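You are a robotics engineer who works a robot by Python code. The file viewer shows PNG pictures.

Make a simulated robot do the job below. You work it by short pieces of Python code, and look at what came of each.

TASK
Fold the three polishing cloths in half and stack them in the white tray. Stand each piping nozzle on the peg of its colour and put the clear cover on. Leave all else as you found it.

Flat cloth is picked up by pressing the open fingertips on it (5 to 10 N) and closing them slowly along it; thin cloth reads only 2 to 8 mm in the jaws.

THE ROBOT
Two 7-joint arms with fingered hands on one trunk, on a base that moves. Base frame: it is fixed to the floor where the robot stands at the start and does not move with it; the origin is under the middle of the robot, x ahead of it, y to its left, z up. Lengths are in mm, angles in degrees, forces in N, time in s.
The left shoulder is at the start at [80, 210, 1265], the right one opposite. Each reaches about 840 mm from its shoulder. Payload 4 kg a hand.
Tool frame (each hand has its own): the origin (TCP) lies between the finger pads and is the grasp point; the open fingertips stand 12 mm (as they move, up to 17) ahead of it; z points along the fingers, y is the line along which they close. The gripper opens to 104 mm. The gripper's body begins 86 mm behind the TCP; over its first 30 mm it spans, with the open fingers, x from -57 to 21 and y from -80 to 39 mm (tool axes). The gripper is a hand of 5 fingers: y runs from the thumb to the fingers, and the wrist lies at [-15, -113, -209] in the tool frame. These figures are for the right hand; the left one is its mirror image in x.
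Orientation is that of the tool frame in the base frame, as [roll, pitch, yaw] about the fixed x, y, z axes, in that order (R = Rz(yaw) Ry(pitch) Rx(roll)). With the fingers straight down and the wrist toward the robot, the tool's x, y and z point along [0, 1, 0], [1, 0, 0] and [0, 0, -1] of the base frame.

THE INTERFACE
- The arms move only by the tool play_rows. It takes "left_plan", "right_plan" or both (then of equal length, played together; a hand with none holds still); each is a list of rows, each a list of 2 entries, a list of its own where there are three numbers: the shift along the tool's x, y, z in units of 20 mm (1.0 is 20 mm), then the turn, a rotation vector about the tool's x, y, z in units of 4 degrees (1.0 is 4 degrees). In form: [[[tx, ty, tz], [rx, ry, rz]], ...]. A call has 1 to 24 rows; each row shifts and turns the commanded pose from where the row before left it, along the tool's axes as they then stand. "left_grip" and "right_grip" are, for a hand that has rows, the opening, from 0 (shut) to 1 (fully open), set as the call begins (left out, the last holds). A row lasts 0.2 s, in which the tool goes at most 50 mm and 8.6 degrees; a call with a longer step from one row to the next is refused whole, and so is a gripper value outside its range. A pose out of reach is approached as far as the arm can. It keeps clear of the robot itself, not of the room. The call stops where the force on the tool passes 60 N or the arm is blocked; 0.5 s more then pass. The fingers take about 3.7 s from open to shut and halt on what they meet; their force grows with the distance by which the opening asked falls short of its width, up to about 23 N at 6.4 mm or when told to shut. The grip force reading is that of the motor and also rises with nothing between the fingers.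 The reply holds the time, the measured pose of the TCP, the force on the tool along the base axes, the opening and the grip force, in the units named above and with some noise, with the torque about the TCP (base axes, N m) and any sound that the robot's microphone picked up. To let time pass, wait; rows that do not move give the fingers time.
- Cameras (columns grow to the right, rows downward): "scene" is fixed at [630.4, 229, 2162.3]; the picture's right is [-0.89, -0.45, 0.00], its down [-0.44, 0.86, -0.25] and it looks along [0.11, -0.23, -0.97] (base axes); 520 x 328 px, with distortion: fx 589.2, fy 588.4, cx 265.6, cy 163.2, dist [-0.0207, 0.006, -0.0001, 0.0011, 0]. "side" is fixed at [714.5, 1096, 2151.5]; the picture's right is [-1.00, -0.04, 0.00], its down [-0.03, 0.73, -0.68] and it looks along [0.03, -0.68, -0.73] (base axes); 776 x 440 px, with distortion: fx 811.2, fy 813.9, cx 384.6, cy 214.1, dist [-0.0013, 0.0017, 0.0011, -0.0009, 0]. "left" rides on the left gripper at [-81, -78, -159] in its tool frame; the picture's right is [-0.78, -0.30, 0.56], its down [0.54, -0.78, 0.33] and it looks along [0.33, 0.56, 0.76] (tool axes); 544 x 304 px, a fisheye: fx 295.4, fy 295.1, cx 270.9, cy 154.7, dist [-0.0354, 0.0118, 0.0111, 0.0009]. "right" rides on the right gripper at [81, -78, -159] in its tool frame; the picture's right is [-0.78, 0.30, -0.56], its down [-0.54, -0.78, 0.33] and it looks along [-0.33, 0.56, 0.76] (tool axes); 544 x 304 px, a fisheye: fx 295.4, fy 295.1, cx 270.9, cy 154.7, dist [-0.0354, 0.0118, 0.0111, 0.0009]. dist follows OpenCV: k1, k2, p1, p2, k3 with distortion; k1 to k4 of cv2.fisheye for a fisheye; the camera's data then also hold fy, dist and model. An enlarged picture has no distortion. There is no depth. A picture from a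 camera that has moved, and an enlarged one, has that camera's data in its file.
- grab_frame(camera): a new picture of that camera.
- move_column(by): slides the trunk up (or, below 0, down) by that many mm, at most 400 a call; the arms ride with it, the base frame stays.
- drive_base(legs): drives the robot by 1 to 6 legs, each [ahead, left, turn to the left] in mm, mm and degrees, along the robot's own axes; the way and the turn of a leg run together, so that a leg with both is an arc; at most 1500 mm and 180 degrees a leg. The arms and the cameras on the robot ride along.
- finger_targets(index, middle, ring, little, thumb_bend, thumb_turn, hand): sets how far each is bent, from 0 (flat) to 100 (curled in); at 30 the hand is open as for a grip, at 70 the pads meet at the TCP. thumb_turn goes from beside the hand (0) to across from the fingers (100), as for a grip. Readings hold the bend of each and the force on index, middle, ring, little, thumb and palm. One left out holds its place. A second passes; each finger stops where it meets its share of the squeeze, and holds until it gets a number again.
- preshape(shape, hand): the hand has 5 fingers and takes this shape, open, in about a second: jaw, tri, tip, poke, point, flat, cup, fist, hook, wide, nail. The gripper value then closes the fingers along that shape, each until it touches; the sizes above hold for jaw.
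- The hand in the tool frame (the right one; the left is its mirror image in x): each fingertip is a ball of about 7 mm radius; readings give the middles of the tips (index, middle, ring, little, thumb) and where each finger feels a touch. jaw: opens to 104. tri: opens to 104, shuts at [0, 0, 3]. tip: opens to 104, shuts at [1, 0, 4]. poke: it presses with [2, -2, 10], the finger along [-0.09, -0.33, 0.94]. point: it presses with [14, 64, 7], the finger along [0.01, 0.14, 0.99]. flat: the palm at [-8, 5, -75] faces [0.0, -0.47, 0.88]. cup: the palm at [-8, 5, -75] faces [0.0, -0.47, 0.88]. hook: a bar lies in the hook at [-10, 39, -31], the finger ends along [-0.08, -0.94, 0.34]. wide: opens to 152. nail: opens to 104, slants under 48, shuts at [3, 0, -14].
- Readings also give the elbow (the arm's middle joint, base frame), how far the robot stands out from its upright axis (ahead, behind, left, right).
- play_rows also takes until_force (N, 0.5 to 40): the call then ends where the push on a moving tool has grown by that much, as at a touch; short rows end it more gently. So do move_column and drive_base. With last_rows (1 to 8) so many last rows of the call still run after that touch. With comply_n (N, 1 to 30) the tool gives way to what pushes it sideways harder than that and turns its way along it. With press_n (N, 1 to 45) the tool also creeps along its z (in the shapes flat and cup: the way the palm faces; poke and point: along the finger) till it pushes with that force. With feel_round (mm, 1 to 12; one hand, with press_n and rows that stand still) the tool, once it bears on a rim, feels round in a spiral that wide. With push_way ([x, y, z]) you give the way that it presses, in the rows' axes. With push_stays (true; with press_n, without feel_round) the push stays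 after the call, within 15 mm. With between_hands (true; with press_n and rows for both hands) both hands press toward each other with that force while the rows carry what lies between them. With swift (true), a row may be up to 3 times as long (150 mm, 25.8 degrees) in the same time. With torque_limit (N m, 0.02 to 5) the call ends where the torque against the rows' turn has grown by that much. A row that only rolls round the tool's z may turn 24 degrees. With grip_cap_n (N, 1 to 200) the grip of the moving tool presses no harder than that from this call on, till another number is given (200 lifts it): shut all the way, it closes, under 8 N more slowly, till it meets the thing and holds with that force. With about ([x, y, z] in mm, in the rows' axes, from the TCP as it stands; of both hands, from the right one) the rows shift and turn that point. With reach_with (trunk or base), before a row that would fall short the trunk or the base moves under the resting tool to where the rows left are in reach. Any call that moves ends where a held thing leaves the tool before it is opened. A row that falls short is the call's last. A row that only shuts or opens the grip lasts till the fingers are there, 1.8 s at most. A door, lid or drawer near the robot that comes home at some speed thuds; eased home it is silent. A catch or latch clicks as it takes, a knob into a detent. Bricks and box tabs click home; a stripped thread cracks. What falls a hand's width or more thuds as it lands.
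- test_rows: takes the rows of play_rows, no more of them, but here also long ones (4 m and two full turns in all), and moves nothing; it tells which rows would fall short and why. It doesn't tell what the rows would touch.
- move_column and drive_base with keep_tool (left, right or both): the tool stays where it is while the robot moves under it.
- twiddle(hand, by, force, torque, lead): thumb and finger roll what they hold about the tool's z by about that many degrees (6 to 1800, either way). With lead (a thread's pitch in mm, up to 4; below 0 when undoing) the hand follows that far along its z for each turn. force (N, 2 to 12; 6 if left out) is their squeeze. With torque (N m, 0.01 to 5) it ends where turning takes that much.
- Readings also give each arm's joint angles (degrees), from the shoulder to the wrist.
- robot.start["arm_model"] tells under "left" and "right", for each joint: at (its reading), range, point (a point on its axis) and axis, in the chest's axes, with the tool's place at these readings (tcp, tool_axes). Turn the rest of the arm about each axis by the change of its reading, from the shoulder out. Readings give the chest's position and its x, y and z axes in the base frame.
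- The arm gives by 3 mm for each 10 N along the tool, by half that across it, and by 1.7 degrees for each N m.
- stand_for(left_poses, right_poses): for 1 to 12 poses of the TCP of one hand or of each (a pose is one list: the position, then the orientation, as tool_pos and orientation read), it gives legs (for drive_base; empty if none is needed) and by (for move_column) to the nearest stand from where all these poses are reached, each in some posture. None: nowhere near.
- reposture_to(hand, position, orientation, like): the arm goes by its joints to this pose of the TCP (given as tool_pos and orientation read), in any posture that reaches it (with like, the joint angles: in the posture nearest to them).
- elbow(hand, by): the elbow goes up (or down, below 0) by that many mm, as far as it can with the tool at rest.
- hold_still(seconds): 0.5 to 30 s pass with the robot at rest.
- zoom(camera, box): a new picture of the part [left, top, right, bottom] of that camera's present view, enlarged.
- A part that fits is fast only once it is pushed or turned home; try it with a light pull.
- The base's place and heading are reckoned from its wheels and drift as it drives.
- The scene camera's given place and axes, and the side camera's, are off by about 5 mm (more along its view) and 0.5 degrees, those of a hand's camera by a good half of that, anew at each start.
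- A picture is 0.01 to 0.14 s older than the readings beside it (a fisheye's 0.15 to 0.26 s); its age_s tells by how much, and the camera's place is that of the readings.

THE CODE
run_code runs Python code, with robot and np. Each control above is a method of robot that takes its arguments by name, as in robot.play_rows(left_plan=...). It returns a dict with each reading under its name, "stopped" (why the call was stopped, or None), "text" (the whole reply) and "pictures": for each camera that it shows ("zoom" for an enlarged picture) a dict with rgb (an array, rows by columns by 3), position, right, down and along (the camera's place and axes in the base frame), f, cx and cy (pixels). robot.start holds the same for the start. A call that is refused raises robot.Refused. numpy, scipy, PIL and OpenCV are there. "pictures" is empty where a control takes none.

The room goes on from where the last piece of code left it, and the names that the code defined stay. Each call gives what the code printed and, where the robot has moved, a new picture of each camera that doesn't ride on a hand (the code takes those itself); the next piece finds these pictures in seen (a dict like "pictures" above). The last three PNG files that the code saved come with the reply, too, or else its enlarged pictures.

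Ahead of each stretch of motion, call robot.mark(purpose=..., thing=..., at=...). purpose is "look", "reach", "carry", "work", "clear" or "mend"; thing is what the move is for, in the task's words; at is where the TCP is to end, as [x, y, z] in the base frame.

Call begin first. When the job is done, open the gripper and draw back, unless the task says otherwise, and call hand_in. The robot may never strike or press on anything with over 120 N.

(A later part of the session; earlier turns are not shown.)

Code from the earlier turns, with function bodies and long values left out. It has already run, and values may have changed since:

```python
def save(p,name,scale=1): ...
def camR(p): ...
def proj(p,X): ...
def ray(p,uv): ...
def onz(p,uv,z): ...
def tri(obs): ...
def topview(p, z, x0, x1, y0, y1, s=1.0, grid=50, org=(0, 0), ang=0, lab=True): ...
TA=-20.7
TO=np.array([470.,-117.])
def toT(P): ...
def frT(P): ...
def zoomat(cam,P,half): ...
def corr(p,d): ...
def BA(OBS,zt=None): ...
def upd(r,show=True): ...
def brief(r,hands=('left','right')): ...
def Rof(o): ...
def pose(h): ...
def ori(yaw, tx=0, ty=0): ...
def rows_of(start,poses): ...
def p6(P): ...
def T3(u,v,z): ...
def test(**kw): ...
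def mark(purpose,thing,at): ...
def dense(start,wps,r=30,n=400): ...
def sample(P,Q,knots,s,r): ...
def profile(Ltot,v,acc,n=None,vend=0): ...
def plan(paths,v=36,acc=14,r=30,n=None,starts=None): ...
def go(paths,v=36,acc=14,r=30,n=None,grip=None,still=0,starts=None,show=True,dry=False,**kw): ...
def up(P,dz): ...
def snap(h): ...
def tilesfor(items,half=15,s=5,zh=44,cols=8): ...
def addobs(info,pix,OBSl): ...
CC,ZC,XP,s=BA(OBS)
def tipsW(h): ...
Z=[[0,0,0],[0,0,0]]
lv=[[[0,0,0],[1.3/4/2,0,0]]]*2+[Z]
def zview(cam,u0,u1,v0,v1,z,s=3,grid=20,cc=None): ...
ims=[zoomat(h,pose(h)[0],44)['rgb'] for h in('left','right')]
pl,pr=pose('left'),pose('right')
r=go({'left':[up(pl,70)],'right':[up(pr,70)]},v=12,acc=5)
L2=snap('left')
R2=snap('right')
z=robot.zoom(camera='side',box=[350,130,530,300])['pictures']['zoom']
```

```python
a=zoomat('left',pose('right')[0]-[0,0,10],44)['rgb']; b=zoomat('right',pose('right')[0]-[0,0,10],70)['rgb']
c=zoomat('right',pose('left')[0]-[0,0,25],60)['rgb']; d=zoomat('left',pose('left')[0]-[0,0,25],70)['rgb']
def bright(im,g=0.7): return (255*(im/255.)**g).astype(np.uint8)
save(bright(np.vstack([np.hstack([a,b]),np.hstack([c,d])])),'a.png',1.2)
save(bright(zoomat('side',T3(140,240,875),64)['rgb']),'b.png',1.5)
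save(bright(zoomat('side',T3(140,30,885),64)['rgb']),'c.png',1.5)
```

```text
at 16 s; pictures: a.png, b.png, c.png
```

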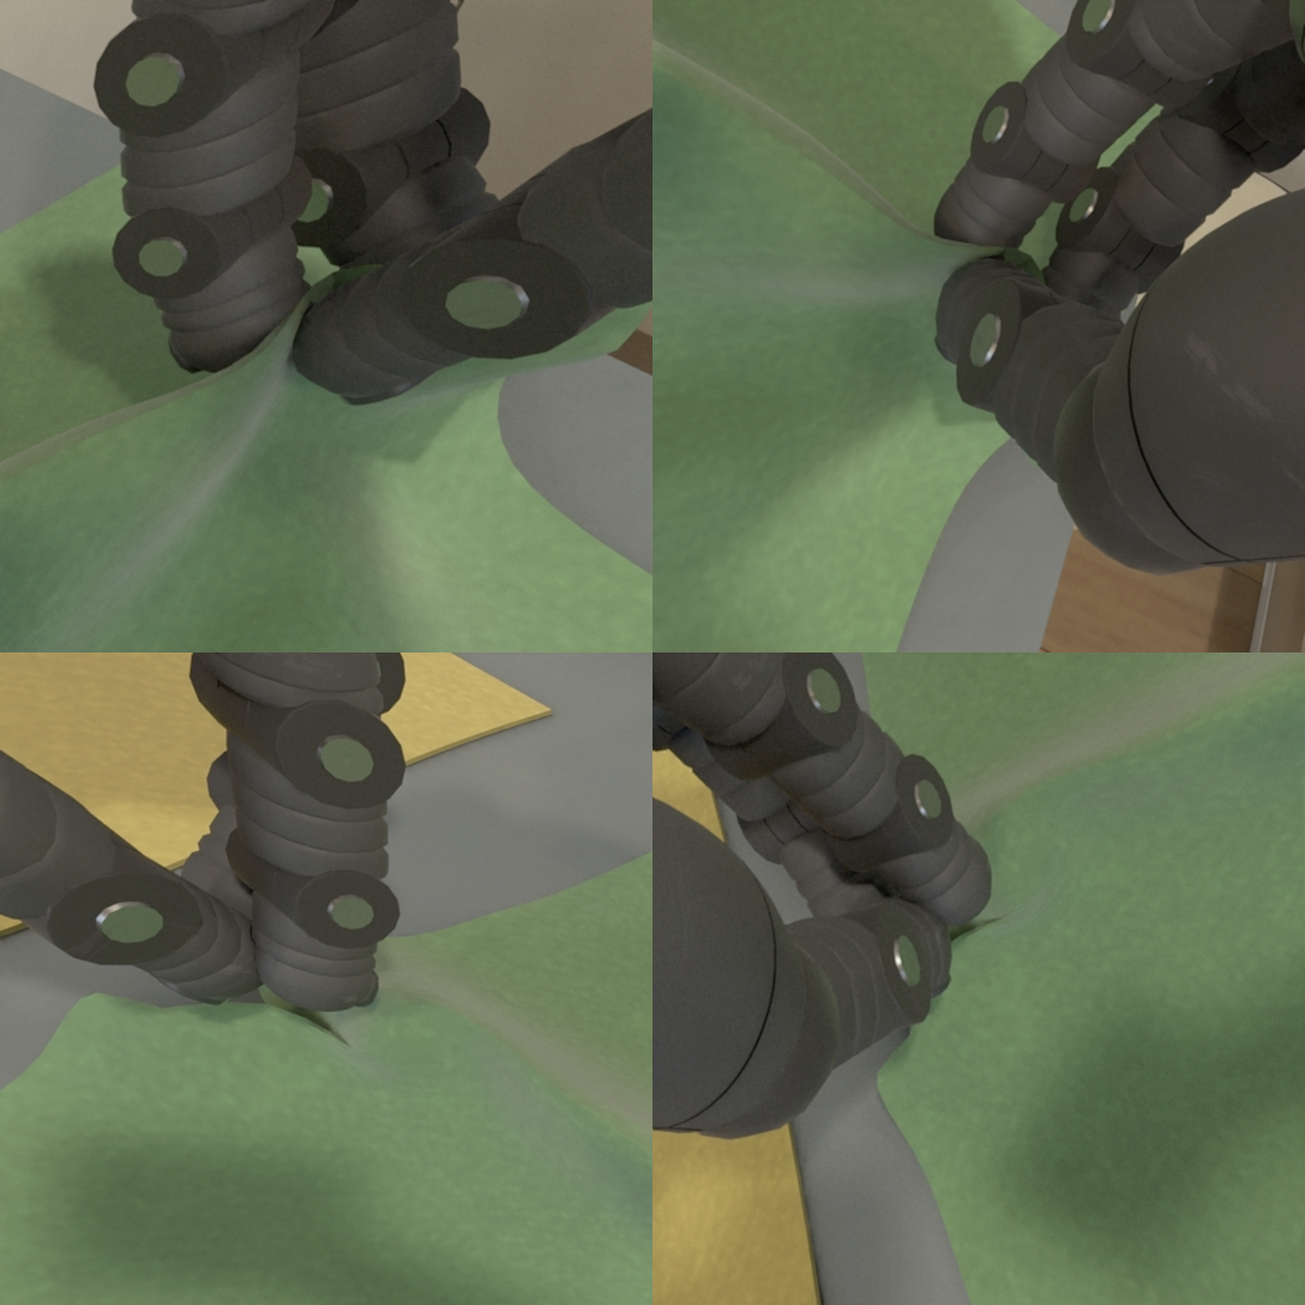

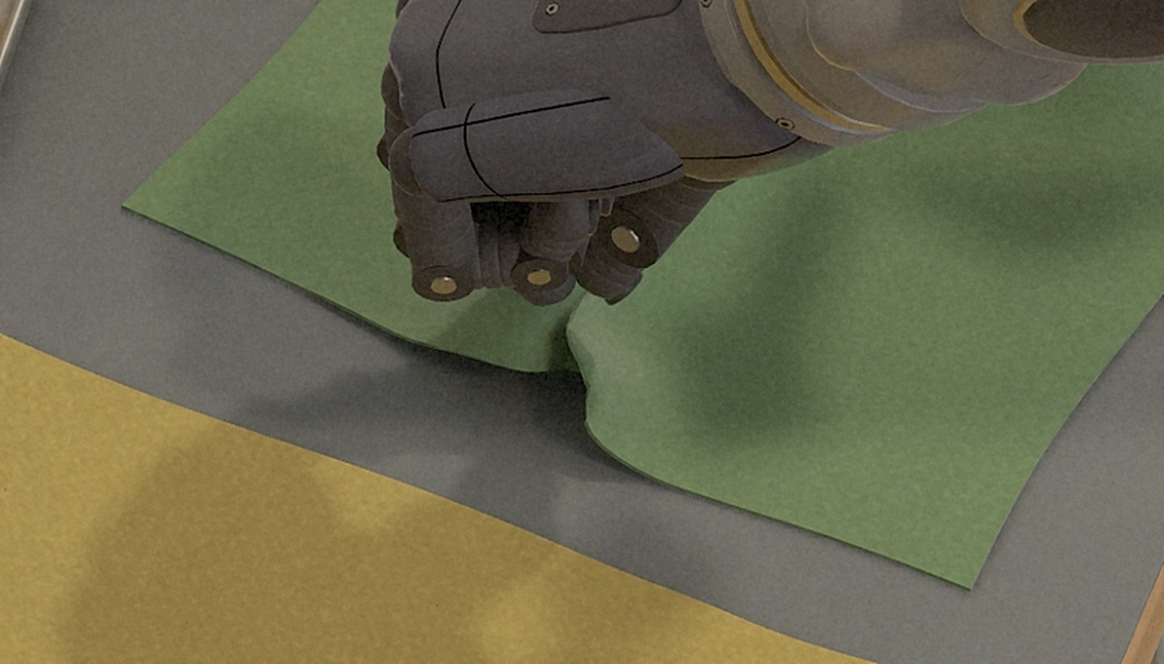

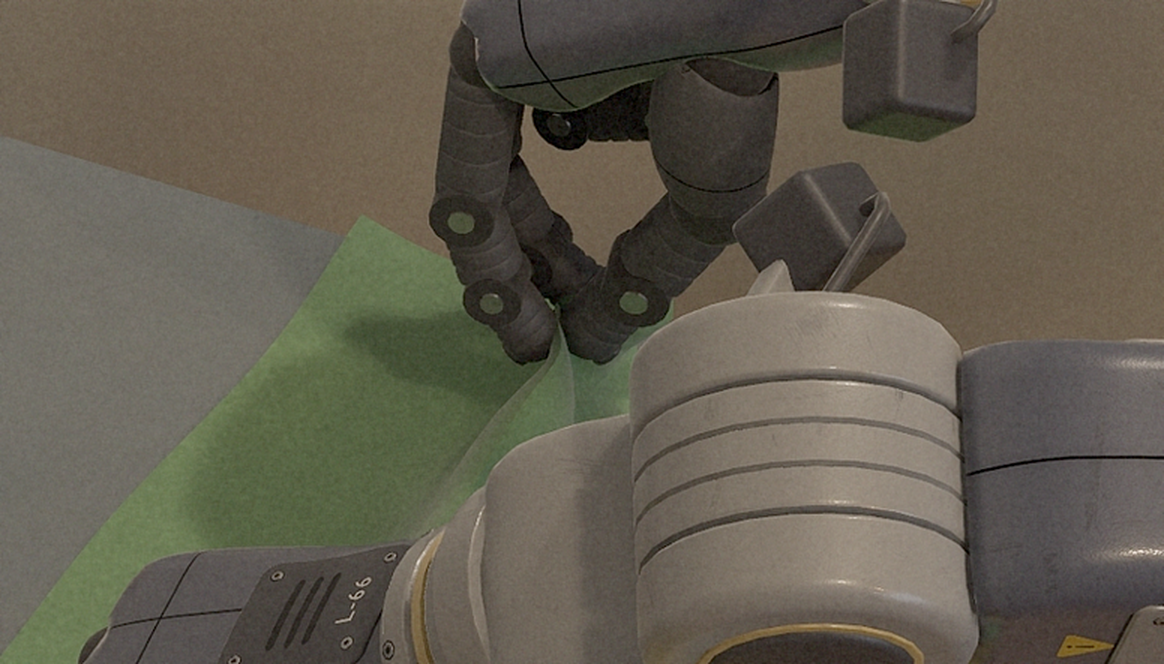

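```python
ZC=861.5
gl=(T3(146,226,ZC+11),ori(TA,-0.8,-4)); gr=(T3(138,33,ZC+11),ori(TA,-0.8,4))
mark('mend','green polishing cloth',gr[0])
r=go({'left':[up(gl,28)],'right':[up(gr,1)]},v=8,acc=5,grip={'left':0.55,'right':None},n=7)
rows=rows_of(pose('left'),plan({'left':[up(gl,3)]},v=8,acc=4,n=8)['left'])
r=upd(robot.play_rows(left_plan=rows+[Z]*3,right_plan=[Z]*(len(rows)+3),right_grip=0.6))
print(r['left_ft_torque'],r['right_ft_torque'],r['left_fingertips'],r['right_fingertips'])
def clothlook(u0=-10,u1=290,v0=-20,v1=280):
    L2=snap('left');R2=snap('right'); save(bright(np.vstack([L2['rgb'],R2['rgb']]),.8),'c.png',2)
    save(np.hstack([zview('scene',u0,u1,v0,v1,ZC,2.5),zview('side',u0,u1,v0,v1,ZC,2.5)]),'a.png')
clothlook()
```

```text
t 18.4 stopped None base [1.0, -1.7, 0.0] chest [3.9, -0.2, 1265.9]
  left [686.2, 43.4, 900.2] [179.4, 4.1, 69.3] F [1.0, -1.7, 0.1] w 56.7 g 0.1 ff [0.0, 0.1, 0.1, 0.1, 0.1, 0.0] elb [286.0, 91.0, 1083.0]
  right [611.5, -133.3, 876.1] [179.2, -4.2, 69.6] F [1.9, 1.5, 5.0] w 0.6 g 23.3 ff [0.0, 0.0, 0.0, 0.0, 0.0, 0.0] elb [265.0, -320.0, 1056.0]
t 21.5 stopped None base [1.0, -1.7, 0.0] chest [4.2, -0.7, 1265.8]
  left [686.9, 42.3, 875.8] [179.2, 3.7, 69.3] F [0.4, 0.3, 0.7] w 56.7 g 0.0 ff [0.1, 0.0, 0.0, 0.0, 0.0, 0.0] elb [284.0, 95.0, 1077.0]
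  right [611.6, -133.5, 877.2] [179.3, -4.2, 69.6] F [0.2, -0.3, 1.7] w 61.3 g 0.0 ff [0.1, 0.1, 0.0, 0.0, 0.1, 0.0] elb [265.0, -320.0, 1056.0]
[0.08, 0.12, -0.08] [-0.1, 0.39, -0.06] [[-8.0, 35.0, 4.4], [8.4, 35.9, 4.3], [25.1, -7.1, -56.6], [36.5, -8.1, -62.1], [-0.2, -37.3, 2.9]] [[8.3, 37.6, 4.5], [-8.9, 39.4, 3.7], [-24.6, -7.3, -56.5], [-36.3, -8.9, -62.0], [-0.1, -39.1, 2.9]]
at 22 s; pictures: scene, side, c.png, a.png
```

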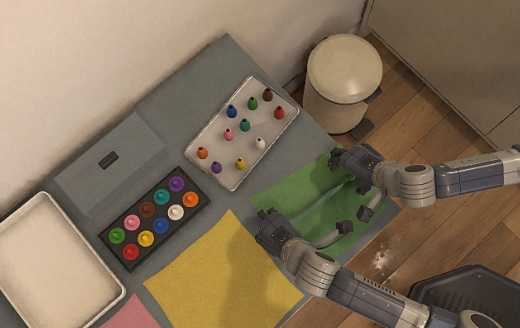

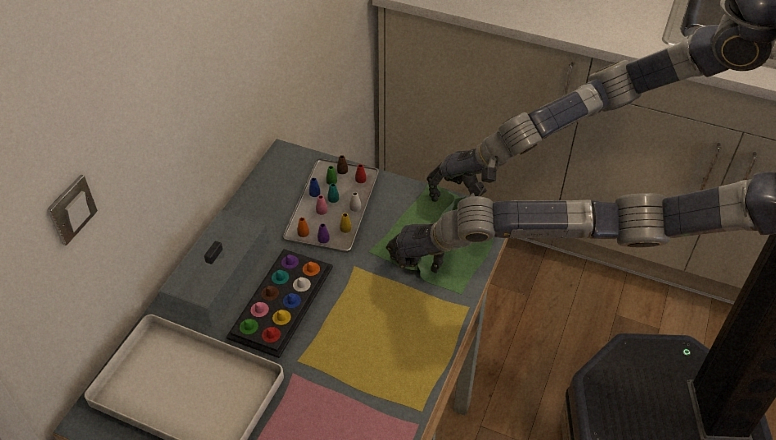

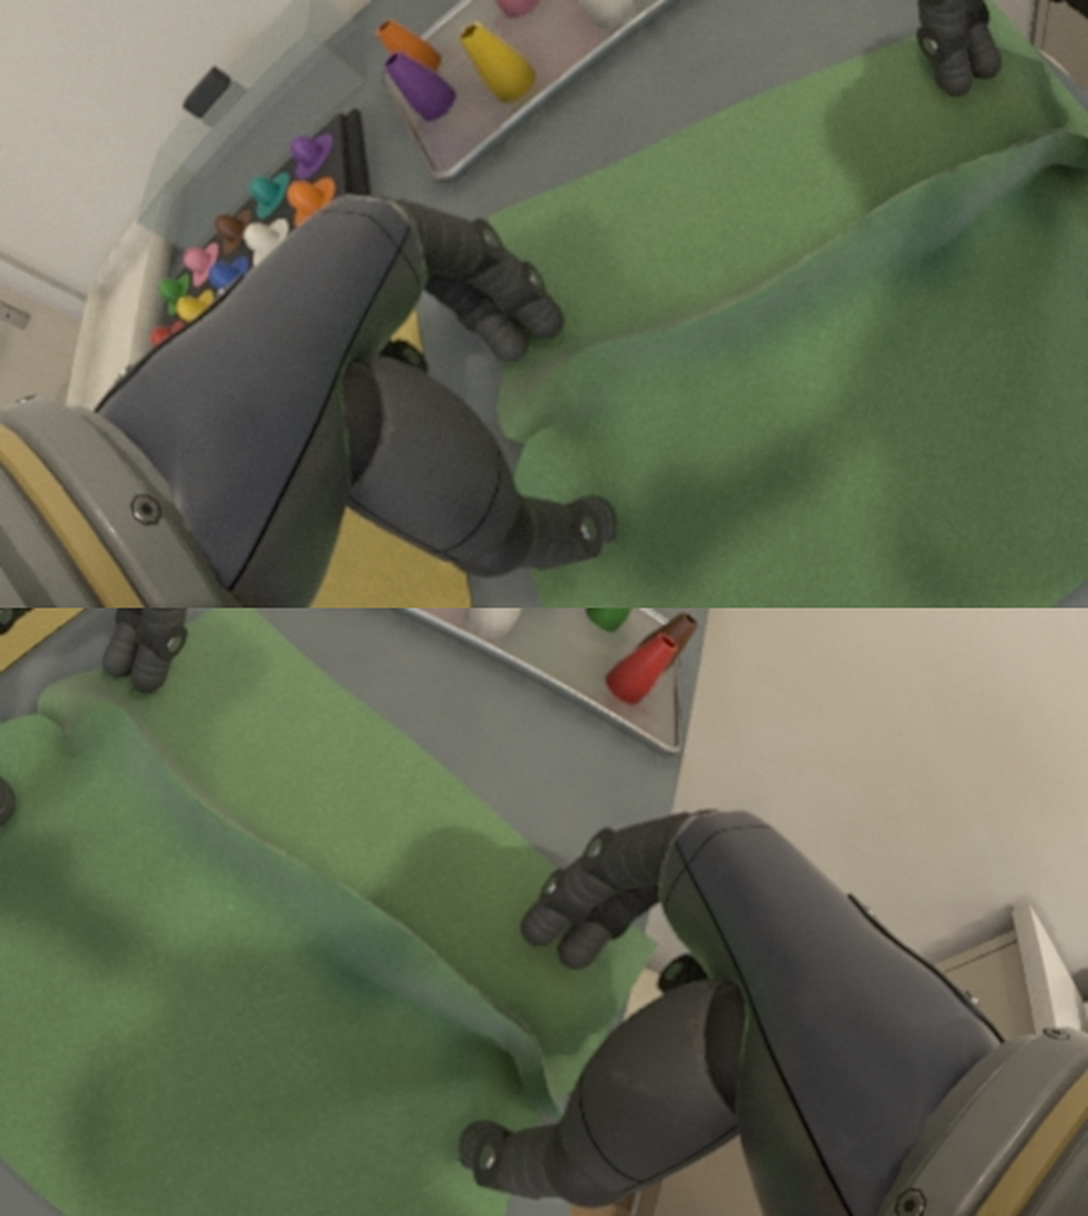

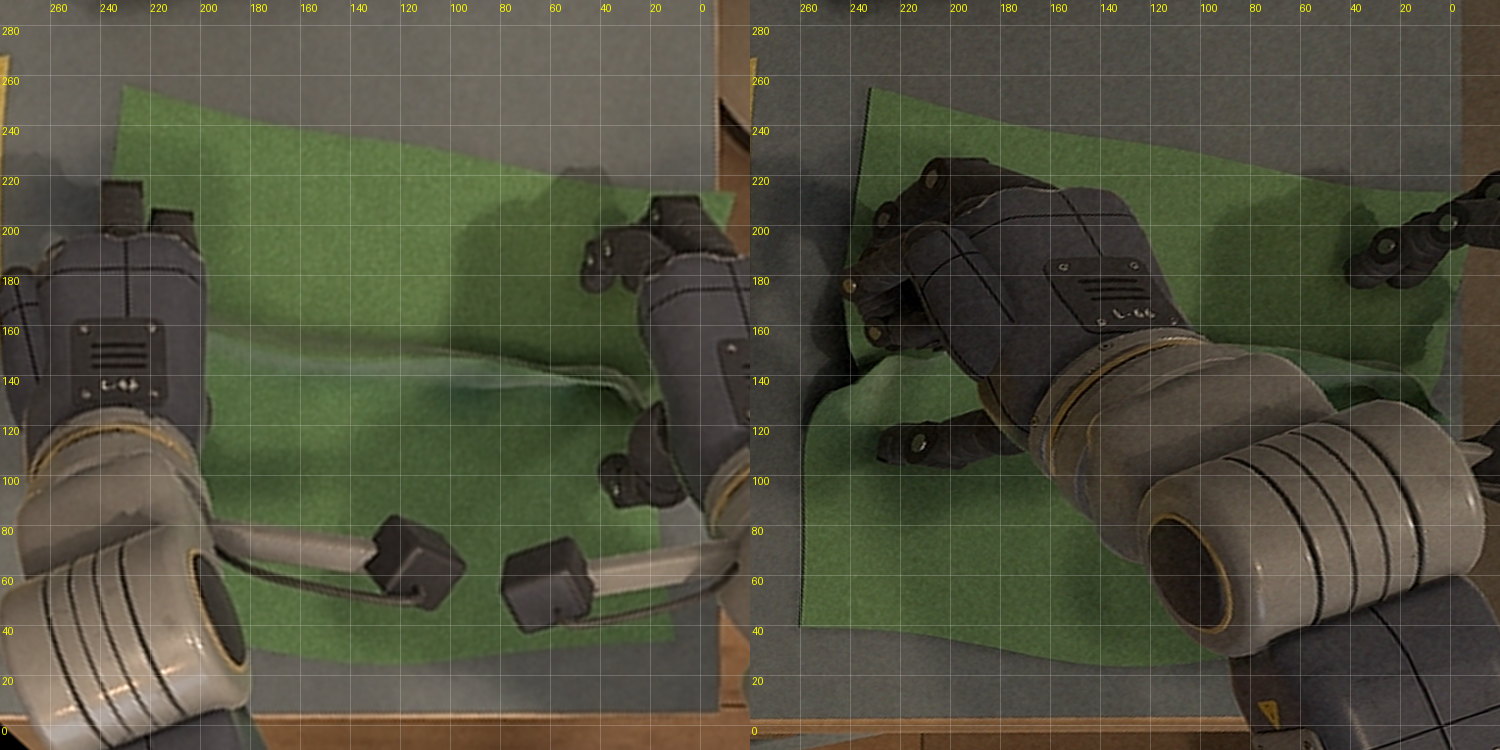

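```python
a=zoomat('left',pose('right')[0]-[0,0,5],50)['rgb']; b=zoomat('right',pose('right')[0]-[0,0,5],80)['rgb']
r=upd(robot.play_rows(right_plan=[Z]*4,press_n=8)); print(r['right_ft_torque'])
r=upd(robot.play_rows(right_plan=[[[0,13.5/5/20,0],[0,0,0]]]*5+[Z],right_grip=0.86,press_n=8)); print(r['right_ft_torque'],r['right_fingertips'])
c=zoomat('left',pose('right')[0]-[0,0,5],50)['rgb']; d=zoomat('right',pose('right')[0]-[0,0,5],80)['rgb']
save(bright(np.vstack([np.hstack([a,b]),np.hstack([c,d])])),'b.png',1.0)
clothlook()
```

```text
t 22.8 stopped None base [1.0, -1.7, 0.0] chest [3.0, -0.6, 1266.0]
  left [686.3, 42.3, 876.0] [179.1, 3.7, 69.3] F [0.8, 0.2, 1.2] w 56.7 g 0.0 ff [0.0, 0.0, 0.0, 0.0, 0.1, 0.0] elb [284.0, 96.0, 1078.0]
  right [612.8, -133.4, 871.9] [179.1, -4.3, 69.6] F [-0.3, 0.6, 10.1] w 62.2 g 0.1 ff [0.0, 0.0, 0.0, 0.0, 0.0, 0.1] elb [265.0, -318.0, 1055.0]
[-0.28, 0.36, 0.0]
t 24.5 stopped None base [1.0, -1.7, 0.0] chest [2.8, -0.3, 1265.8]
  left [686.5, 42.6, 876.2] [179.1, 3.7, 69.3] F [0.4, -0.5, 1.4] w 56.7 g 0.1 ff [0.0, 0.0, 0.0, 0.0, 0.0, 0.0] elb [285.0, 96.0, 1078.0]
  right [624.4, -136.7, 871.9] [179.0, -4.3, 69.6] F [-1.6, 1.6, 8.1] w 83.0 g 0.8 ff [0.0, 0.1, 0.0, 0.0, 0.0, 0.0] elb [271.0, -316.0, 1059.0]
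[-0.31, 0.43, -0.14] [[8.0, 44.9, 4.5], [-9.0, 47.0, 4.6], [-24.8, -7.2, -60.2], [-36.0, -6.8, -67.2], [-0.1, -50.3, 2.5]]
at 25 s; pictures: scene, side, b.png, c.png, a.png
```

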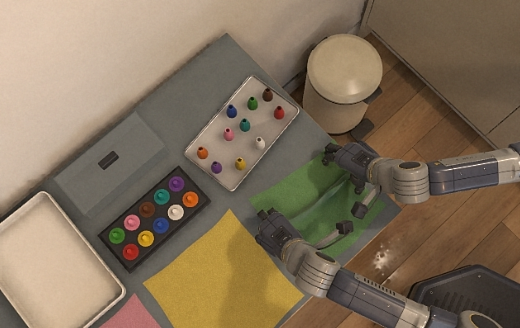

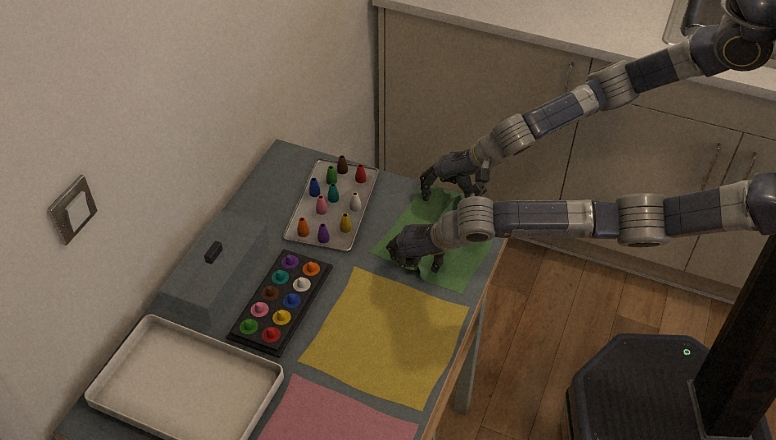

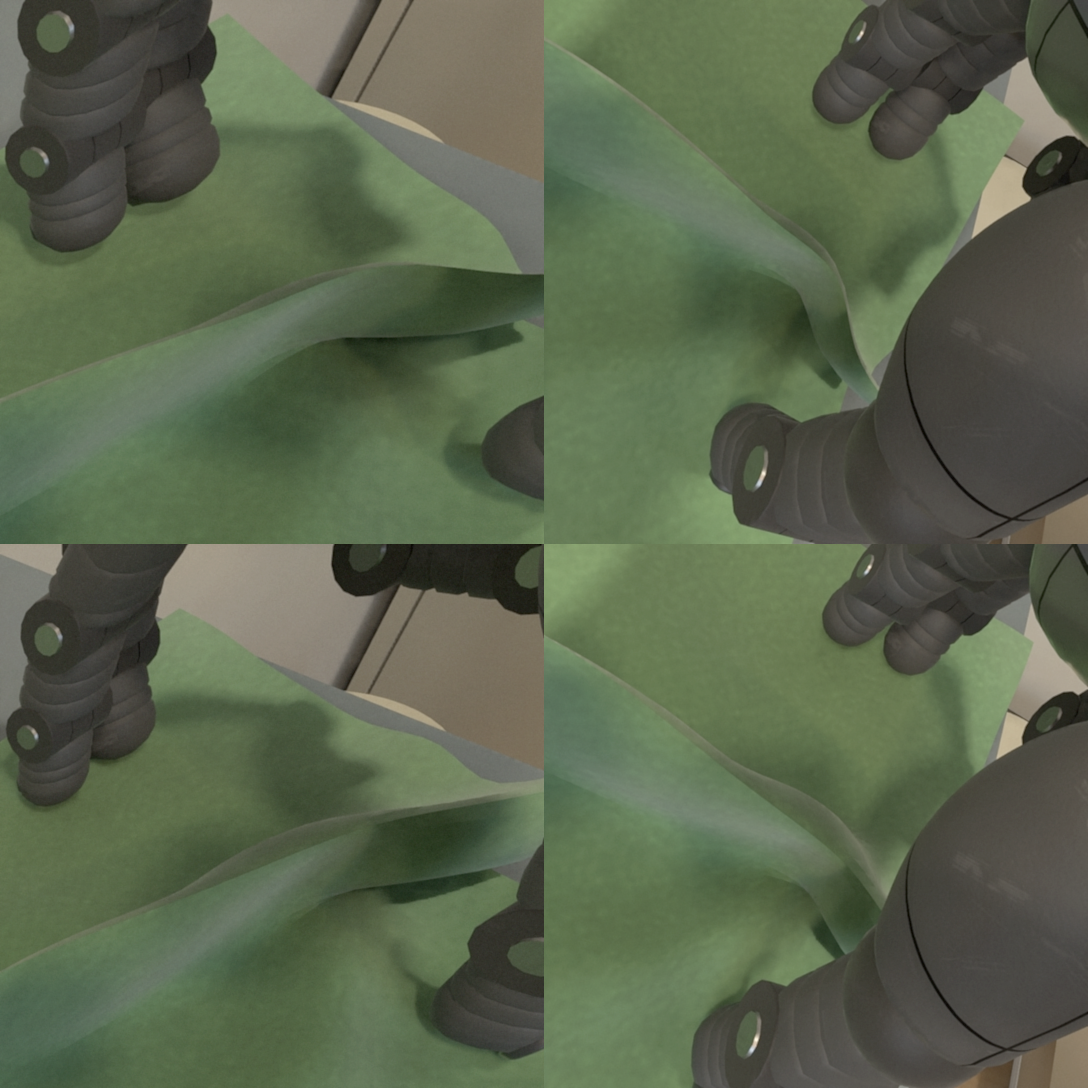

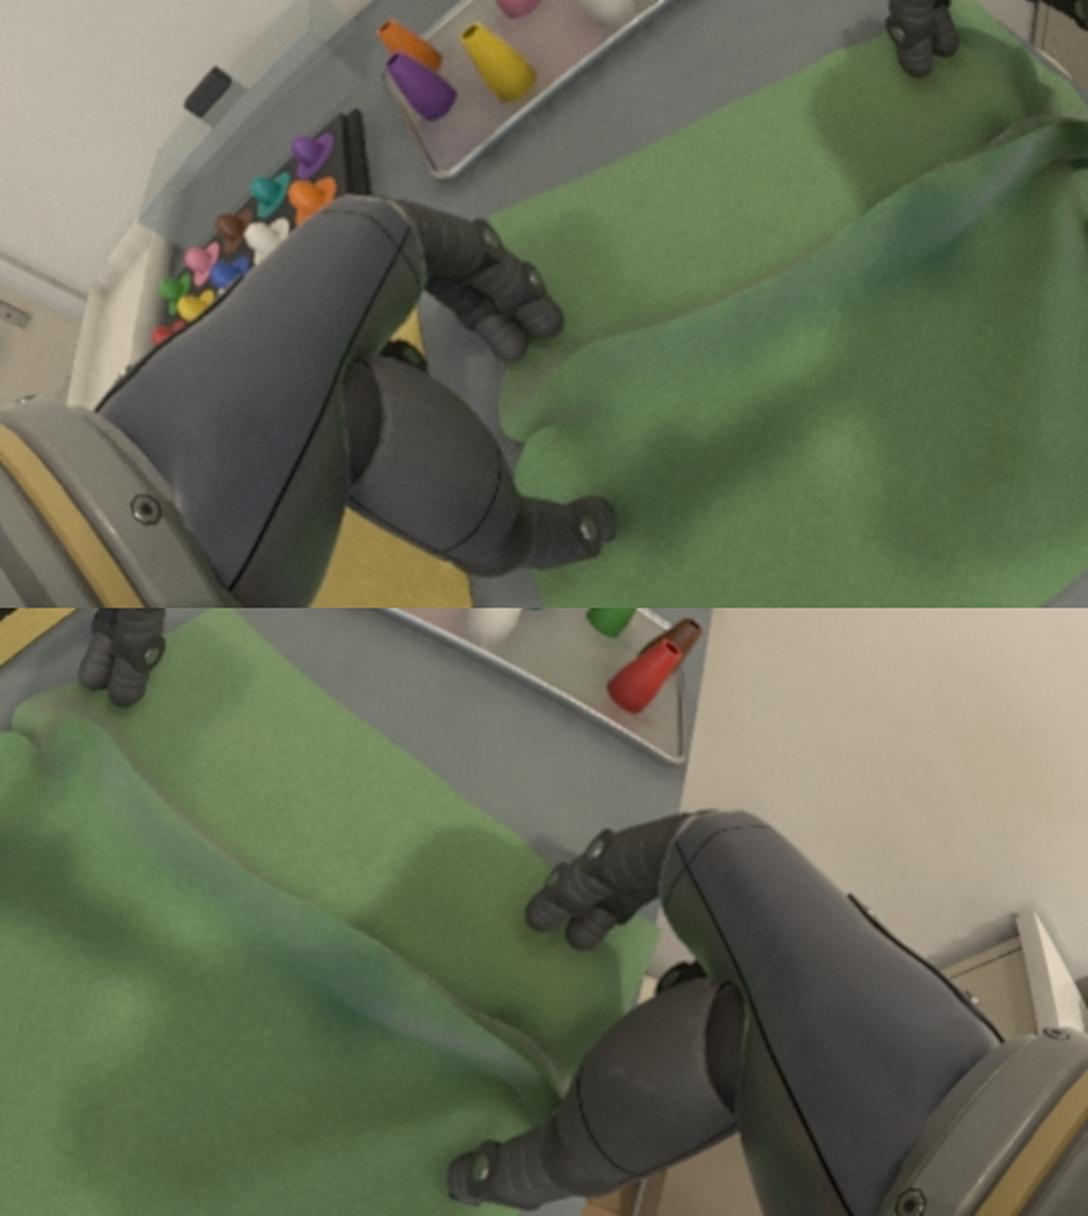

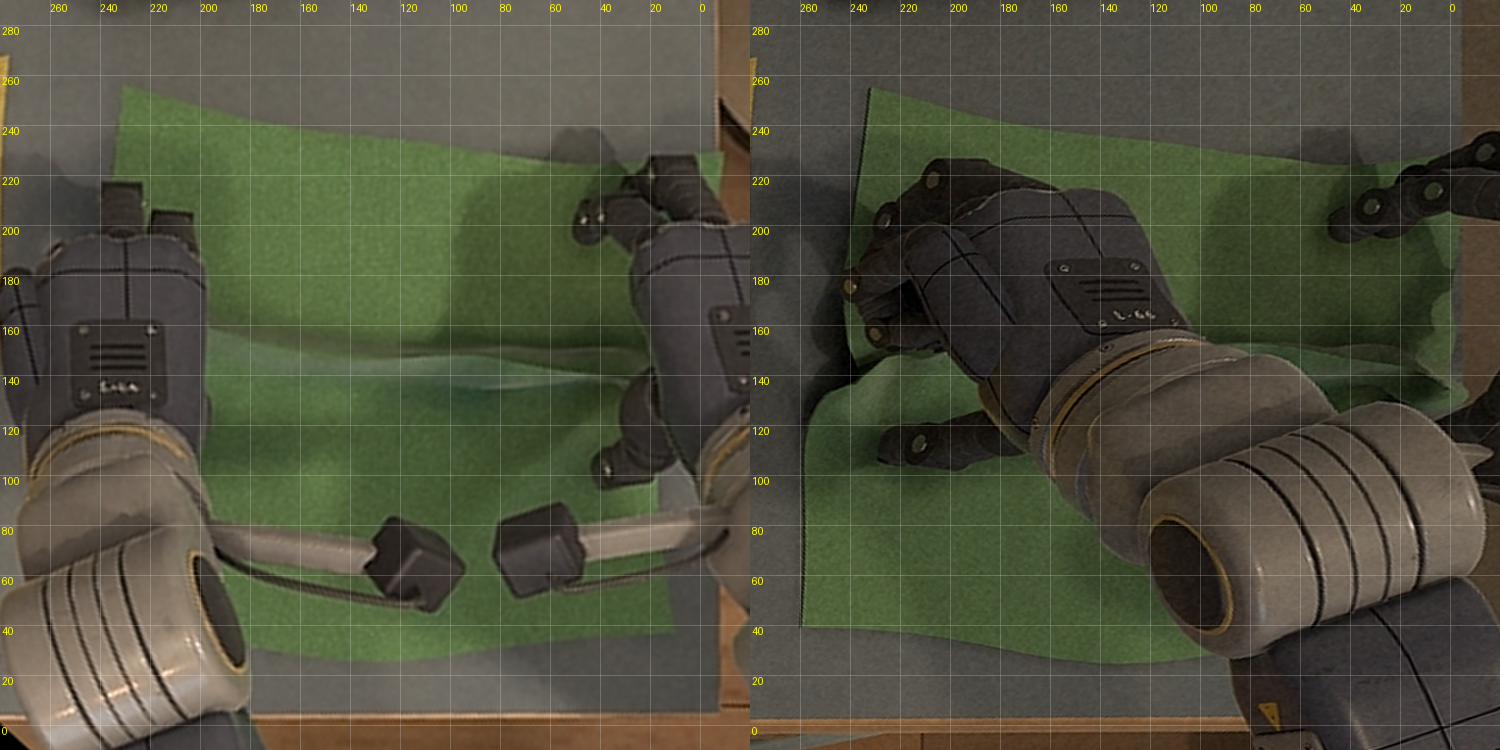

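```python
r=upd(robot.play_rows(right_plan=[[[0,13/5/20,0],[0.05,0,0]]]*5+[Z],right_grip=1.0,press_n=8)); print(r['right_ft_torque'],r['right_fingertips'])
c=zoomat('left',T3(140,33,875),50)['rgb']; d=zoomat('right',T3(140,33,875),80)['rgb']
a=zoomat('right',T3(145,215,875),50)['rgb']; b=zoomat('left',T3(145,215,875),80)['rgb']
save(bright(np.vstack([np.hstack([a,b]),np.hstack([c,d])])),'b.png',1.0)
clothlook()
```

```text
t 26.2 stopped None base [1.0, -1.7, 0.0] chest [2.5, -0.2, 1265.9]
  left [686.2, 42.7, 876.3] [179.1, 3.7, 69.3] F [0.5, -0.5, 1.6] w 56.7 g 0.0 ff [0.1, 0.1, 0.0, 0.0, 0.0, 0.0] elb [285.0, 96.0, 1078.0]
  right [636.5, -140.7, 870.7] [179.5, -4.3, 69.6] F [-3.4, 1.3, 7.5] w 97.2 g 0.1 ff [0.1, 0.0, 0.0, 0.0, 0.0, 0.1] elb [278.0, -313.0, 1065.0]
[-0.33, -0.05, -0.05] [[9.2, 57.8, 2.4], [-8.1, 63.3, 2.8], [-24.6, -7.2, -56.0], [-36.5, -8.3, -61.4], [0.5, -59.7, 1.1]]
at 28 s; pictures: scene, side, b.png, c.png, a.png
```

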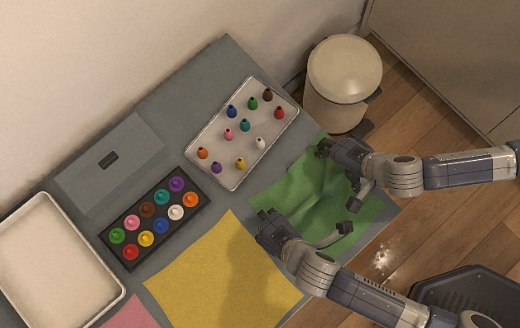

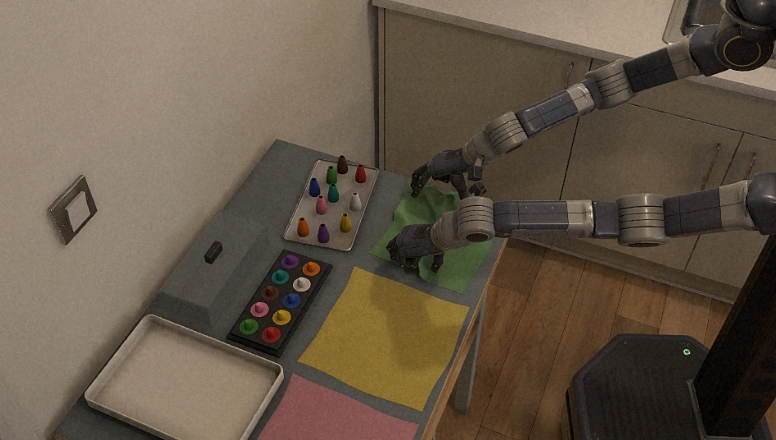

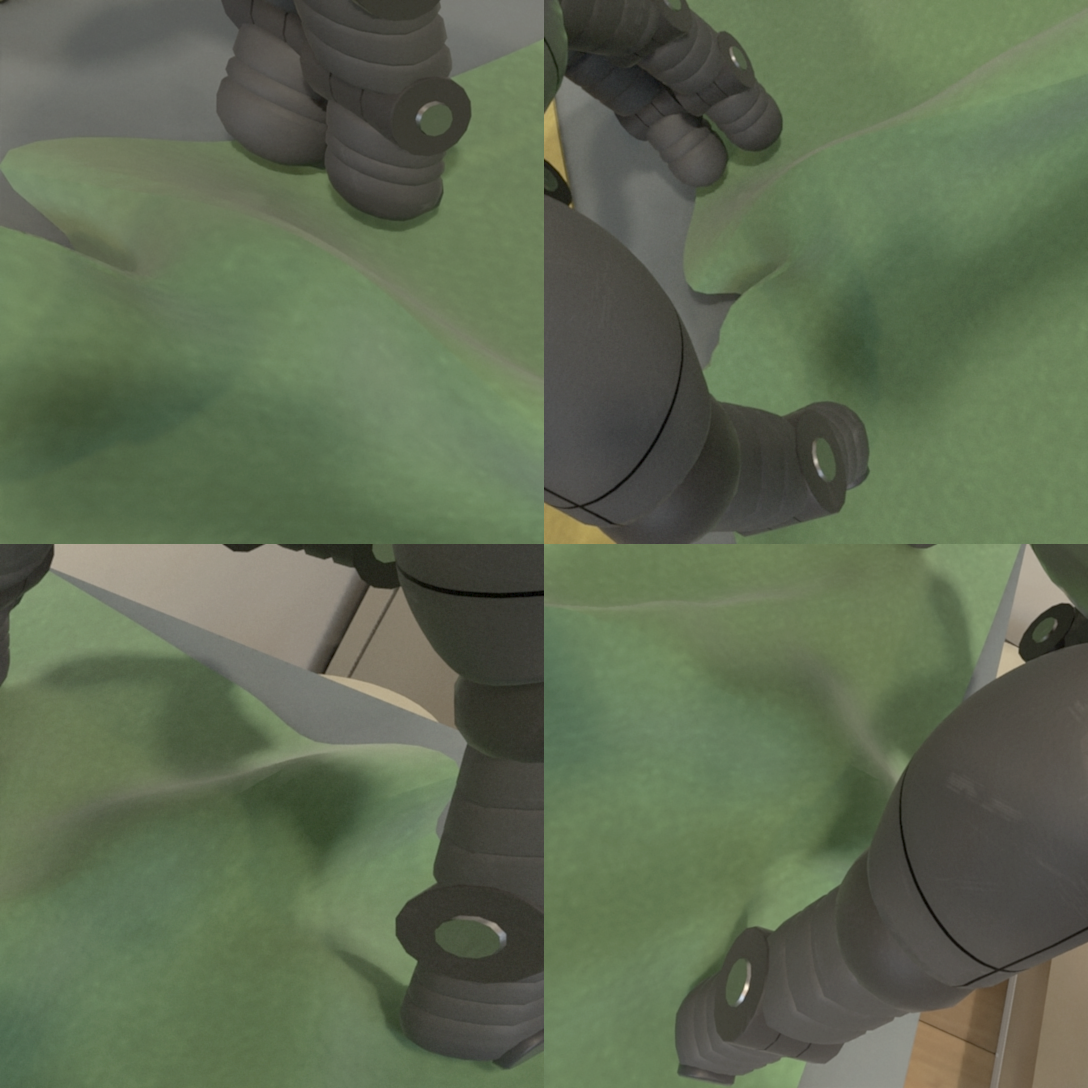

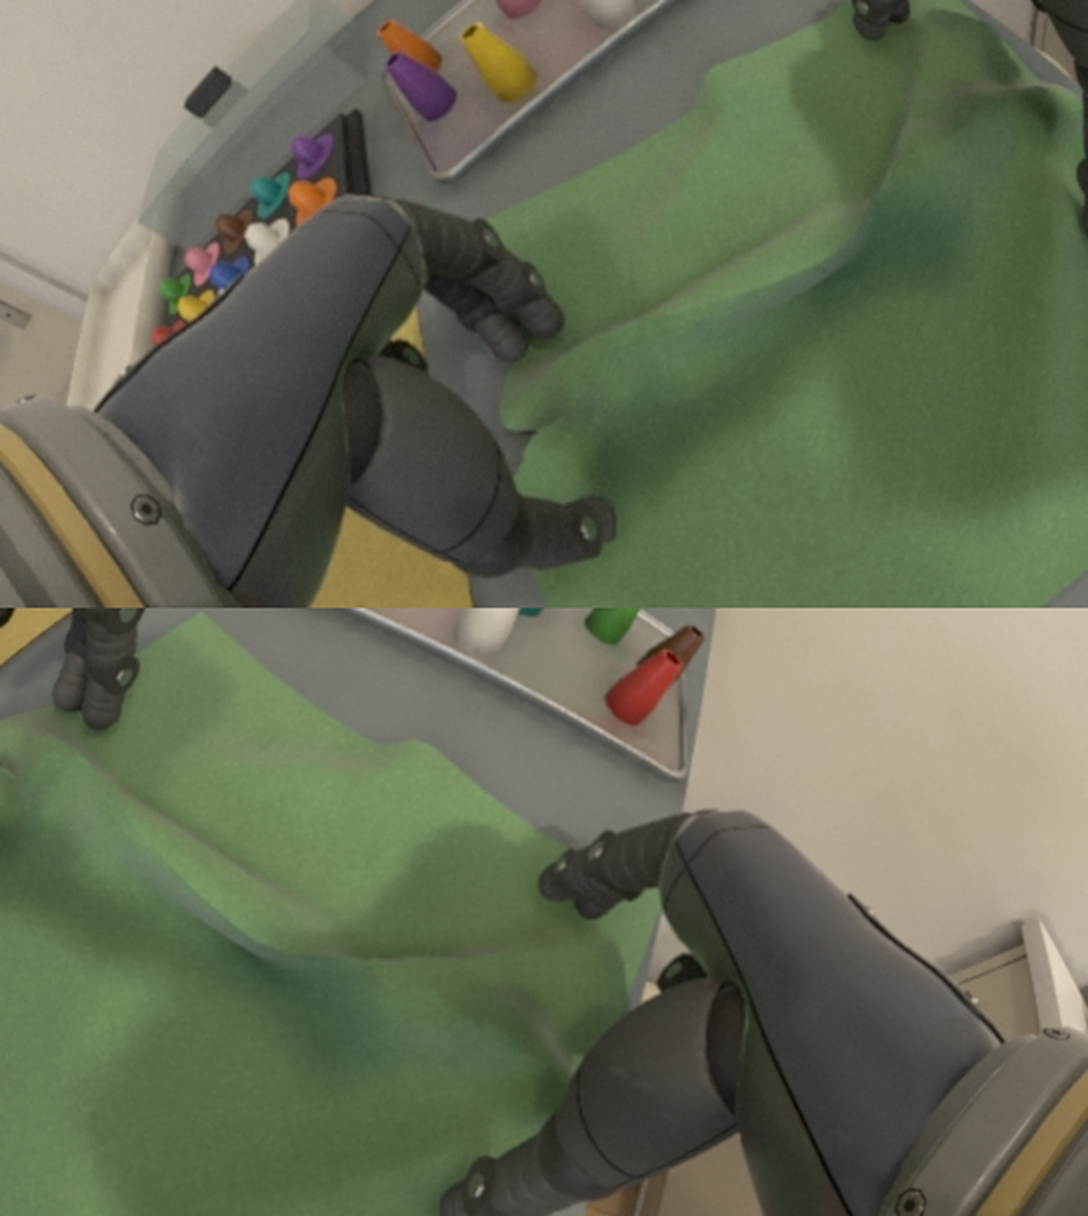

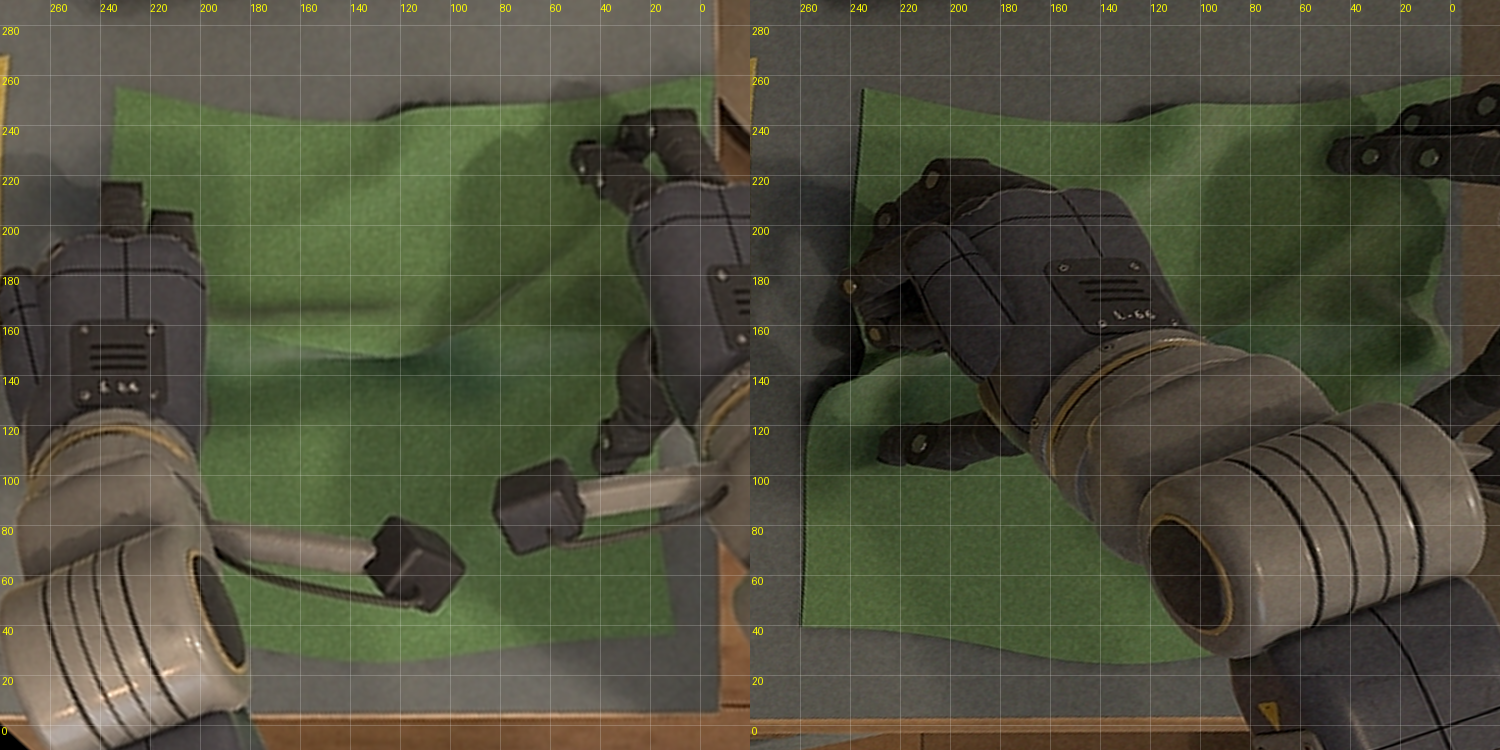

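```python
gl=(T3(144,219,ZC+11),ori(TA,-1.4,-6)); gr=(T3(144,34,ZC+11),ori(TA,-1.4,6))
mark('mend','green polishing cloth',gr[0])
r=go({'left':[up(pose('left'),6)],'right':[up(pose('right'),14)]},v=10,acc=8,show=False)
r=go({'left':[up(gl,14)],'right':[up(gr,14)]},v=8,acc=4,grip=0.44,n=10,show=False)
r=go({'left':[up(gl,2)],'right':[up(gr,2)]},v=8,acc=5); print(r['left_ft_torque'],r['right_ft_torque'])
r=upd(robot.play_rows(left_plan=[Z]*5,right_plan=[Z]*5,press_n=9)); print(r['left_ft_torque'],r['right_ft_torque'],r['left_fingertips'],r['right_fingertips'])
clothlook()
```

```text
t 31.9 stopped None base [1.0, -1.7, 0.0] chest [4.2, -0.7, 1265.8]
  left [682.0, 37.3, 875.4] [178.4, 6.1, 68.7] F [-0.5, -1.1, 1.2] w 44.9 g 0.0 ff [0.1, 0.1, 0.0, 0.0, 0.1, 0.1] elb [281.0, 95.0, 1074.0]
  right [616.6, -136.0, 874.6] [178.4, -6.2, 69.7] F [0.2, 1.0, 0.4] w 46.2 g 0.0 ff [0.0, 0.1, 0.0, 0.1, 0.1, 0.1] elb [258.0, -319.0, 1049.0]
[0.16, -0.06, 0.17] [-0.08, 0.24, 0.09]
t 33.4 stopped None base [1.0, -1.7, 0.0] chest [1.1, -0.7, 1266.0]
  left [682.0, 36.7, 873.3] [178.4, 6.0, 68.8] F [0.3, -0.5, 9.1] w 45.1 g 0.1 ff [0.1, 0.0, 0.1, 0.1, 0.0, 0.0] elb [283.0, 97.0, 1075.0]
  right [617.3, -135.4, 872.8] [178.5, -6.3, 69.8] F [-0.9, 0.5, 10.7] w 45.4 g 0.0 ff [0.1, 0.0, 0.0, 0.1, 0.0, 0.0] elb [259.0, -318.0, 1050.0]
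[0.24, 0.27, 0.03] [-0.23, 0.61, 0.18] [[-8.6, 29.2, 4.1], [9.3, 29.8, 4.4], [24.5, -7.2, -55.3], [37.1, -7.9, -62.7], [-0.2, -31.5, 2.6]] [[9.3, 29.0, 4.2], [-8.5, 29.4, 4.7], [-24.6, -7.2, -56.0], [-36.5, -8.3, -61.4], [0.2, -31.6, 3.2]]
at 33 s; pictures: scene, side, c.png, a.png
```

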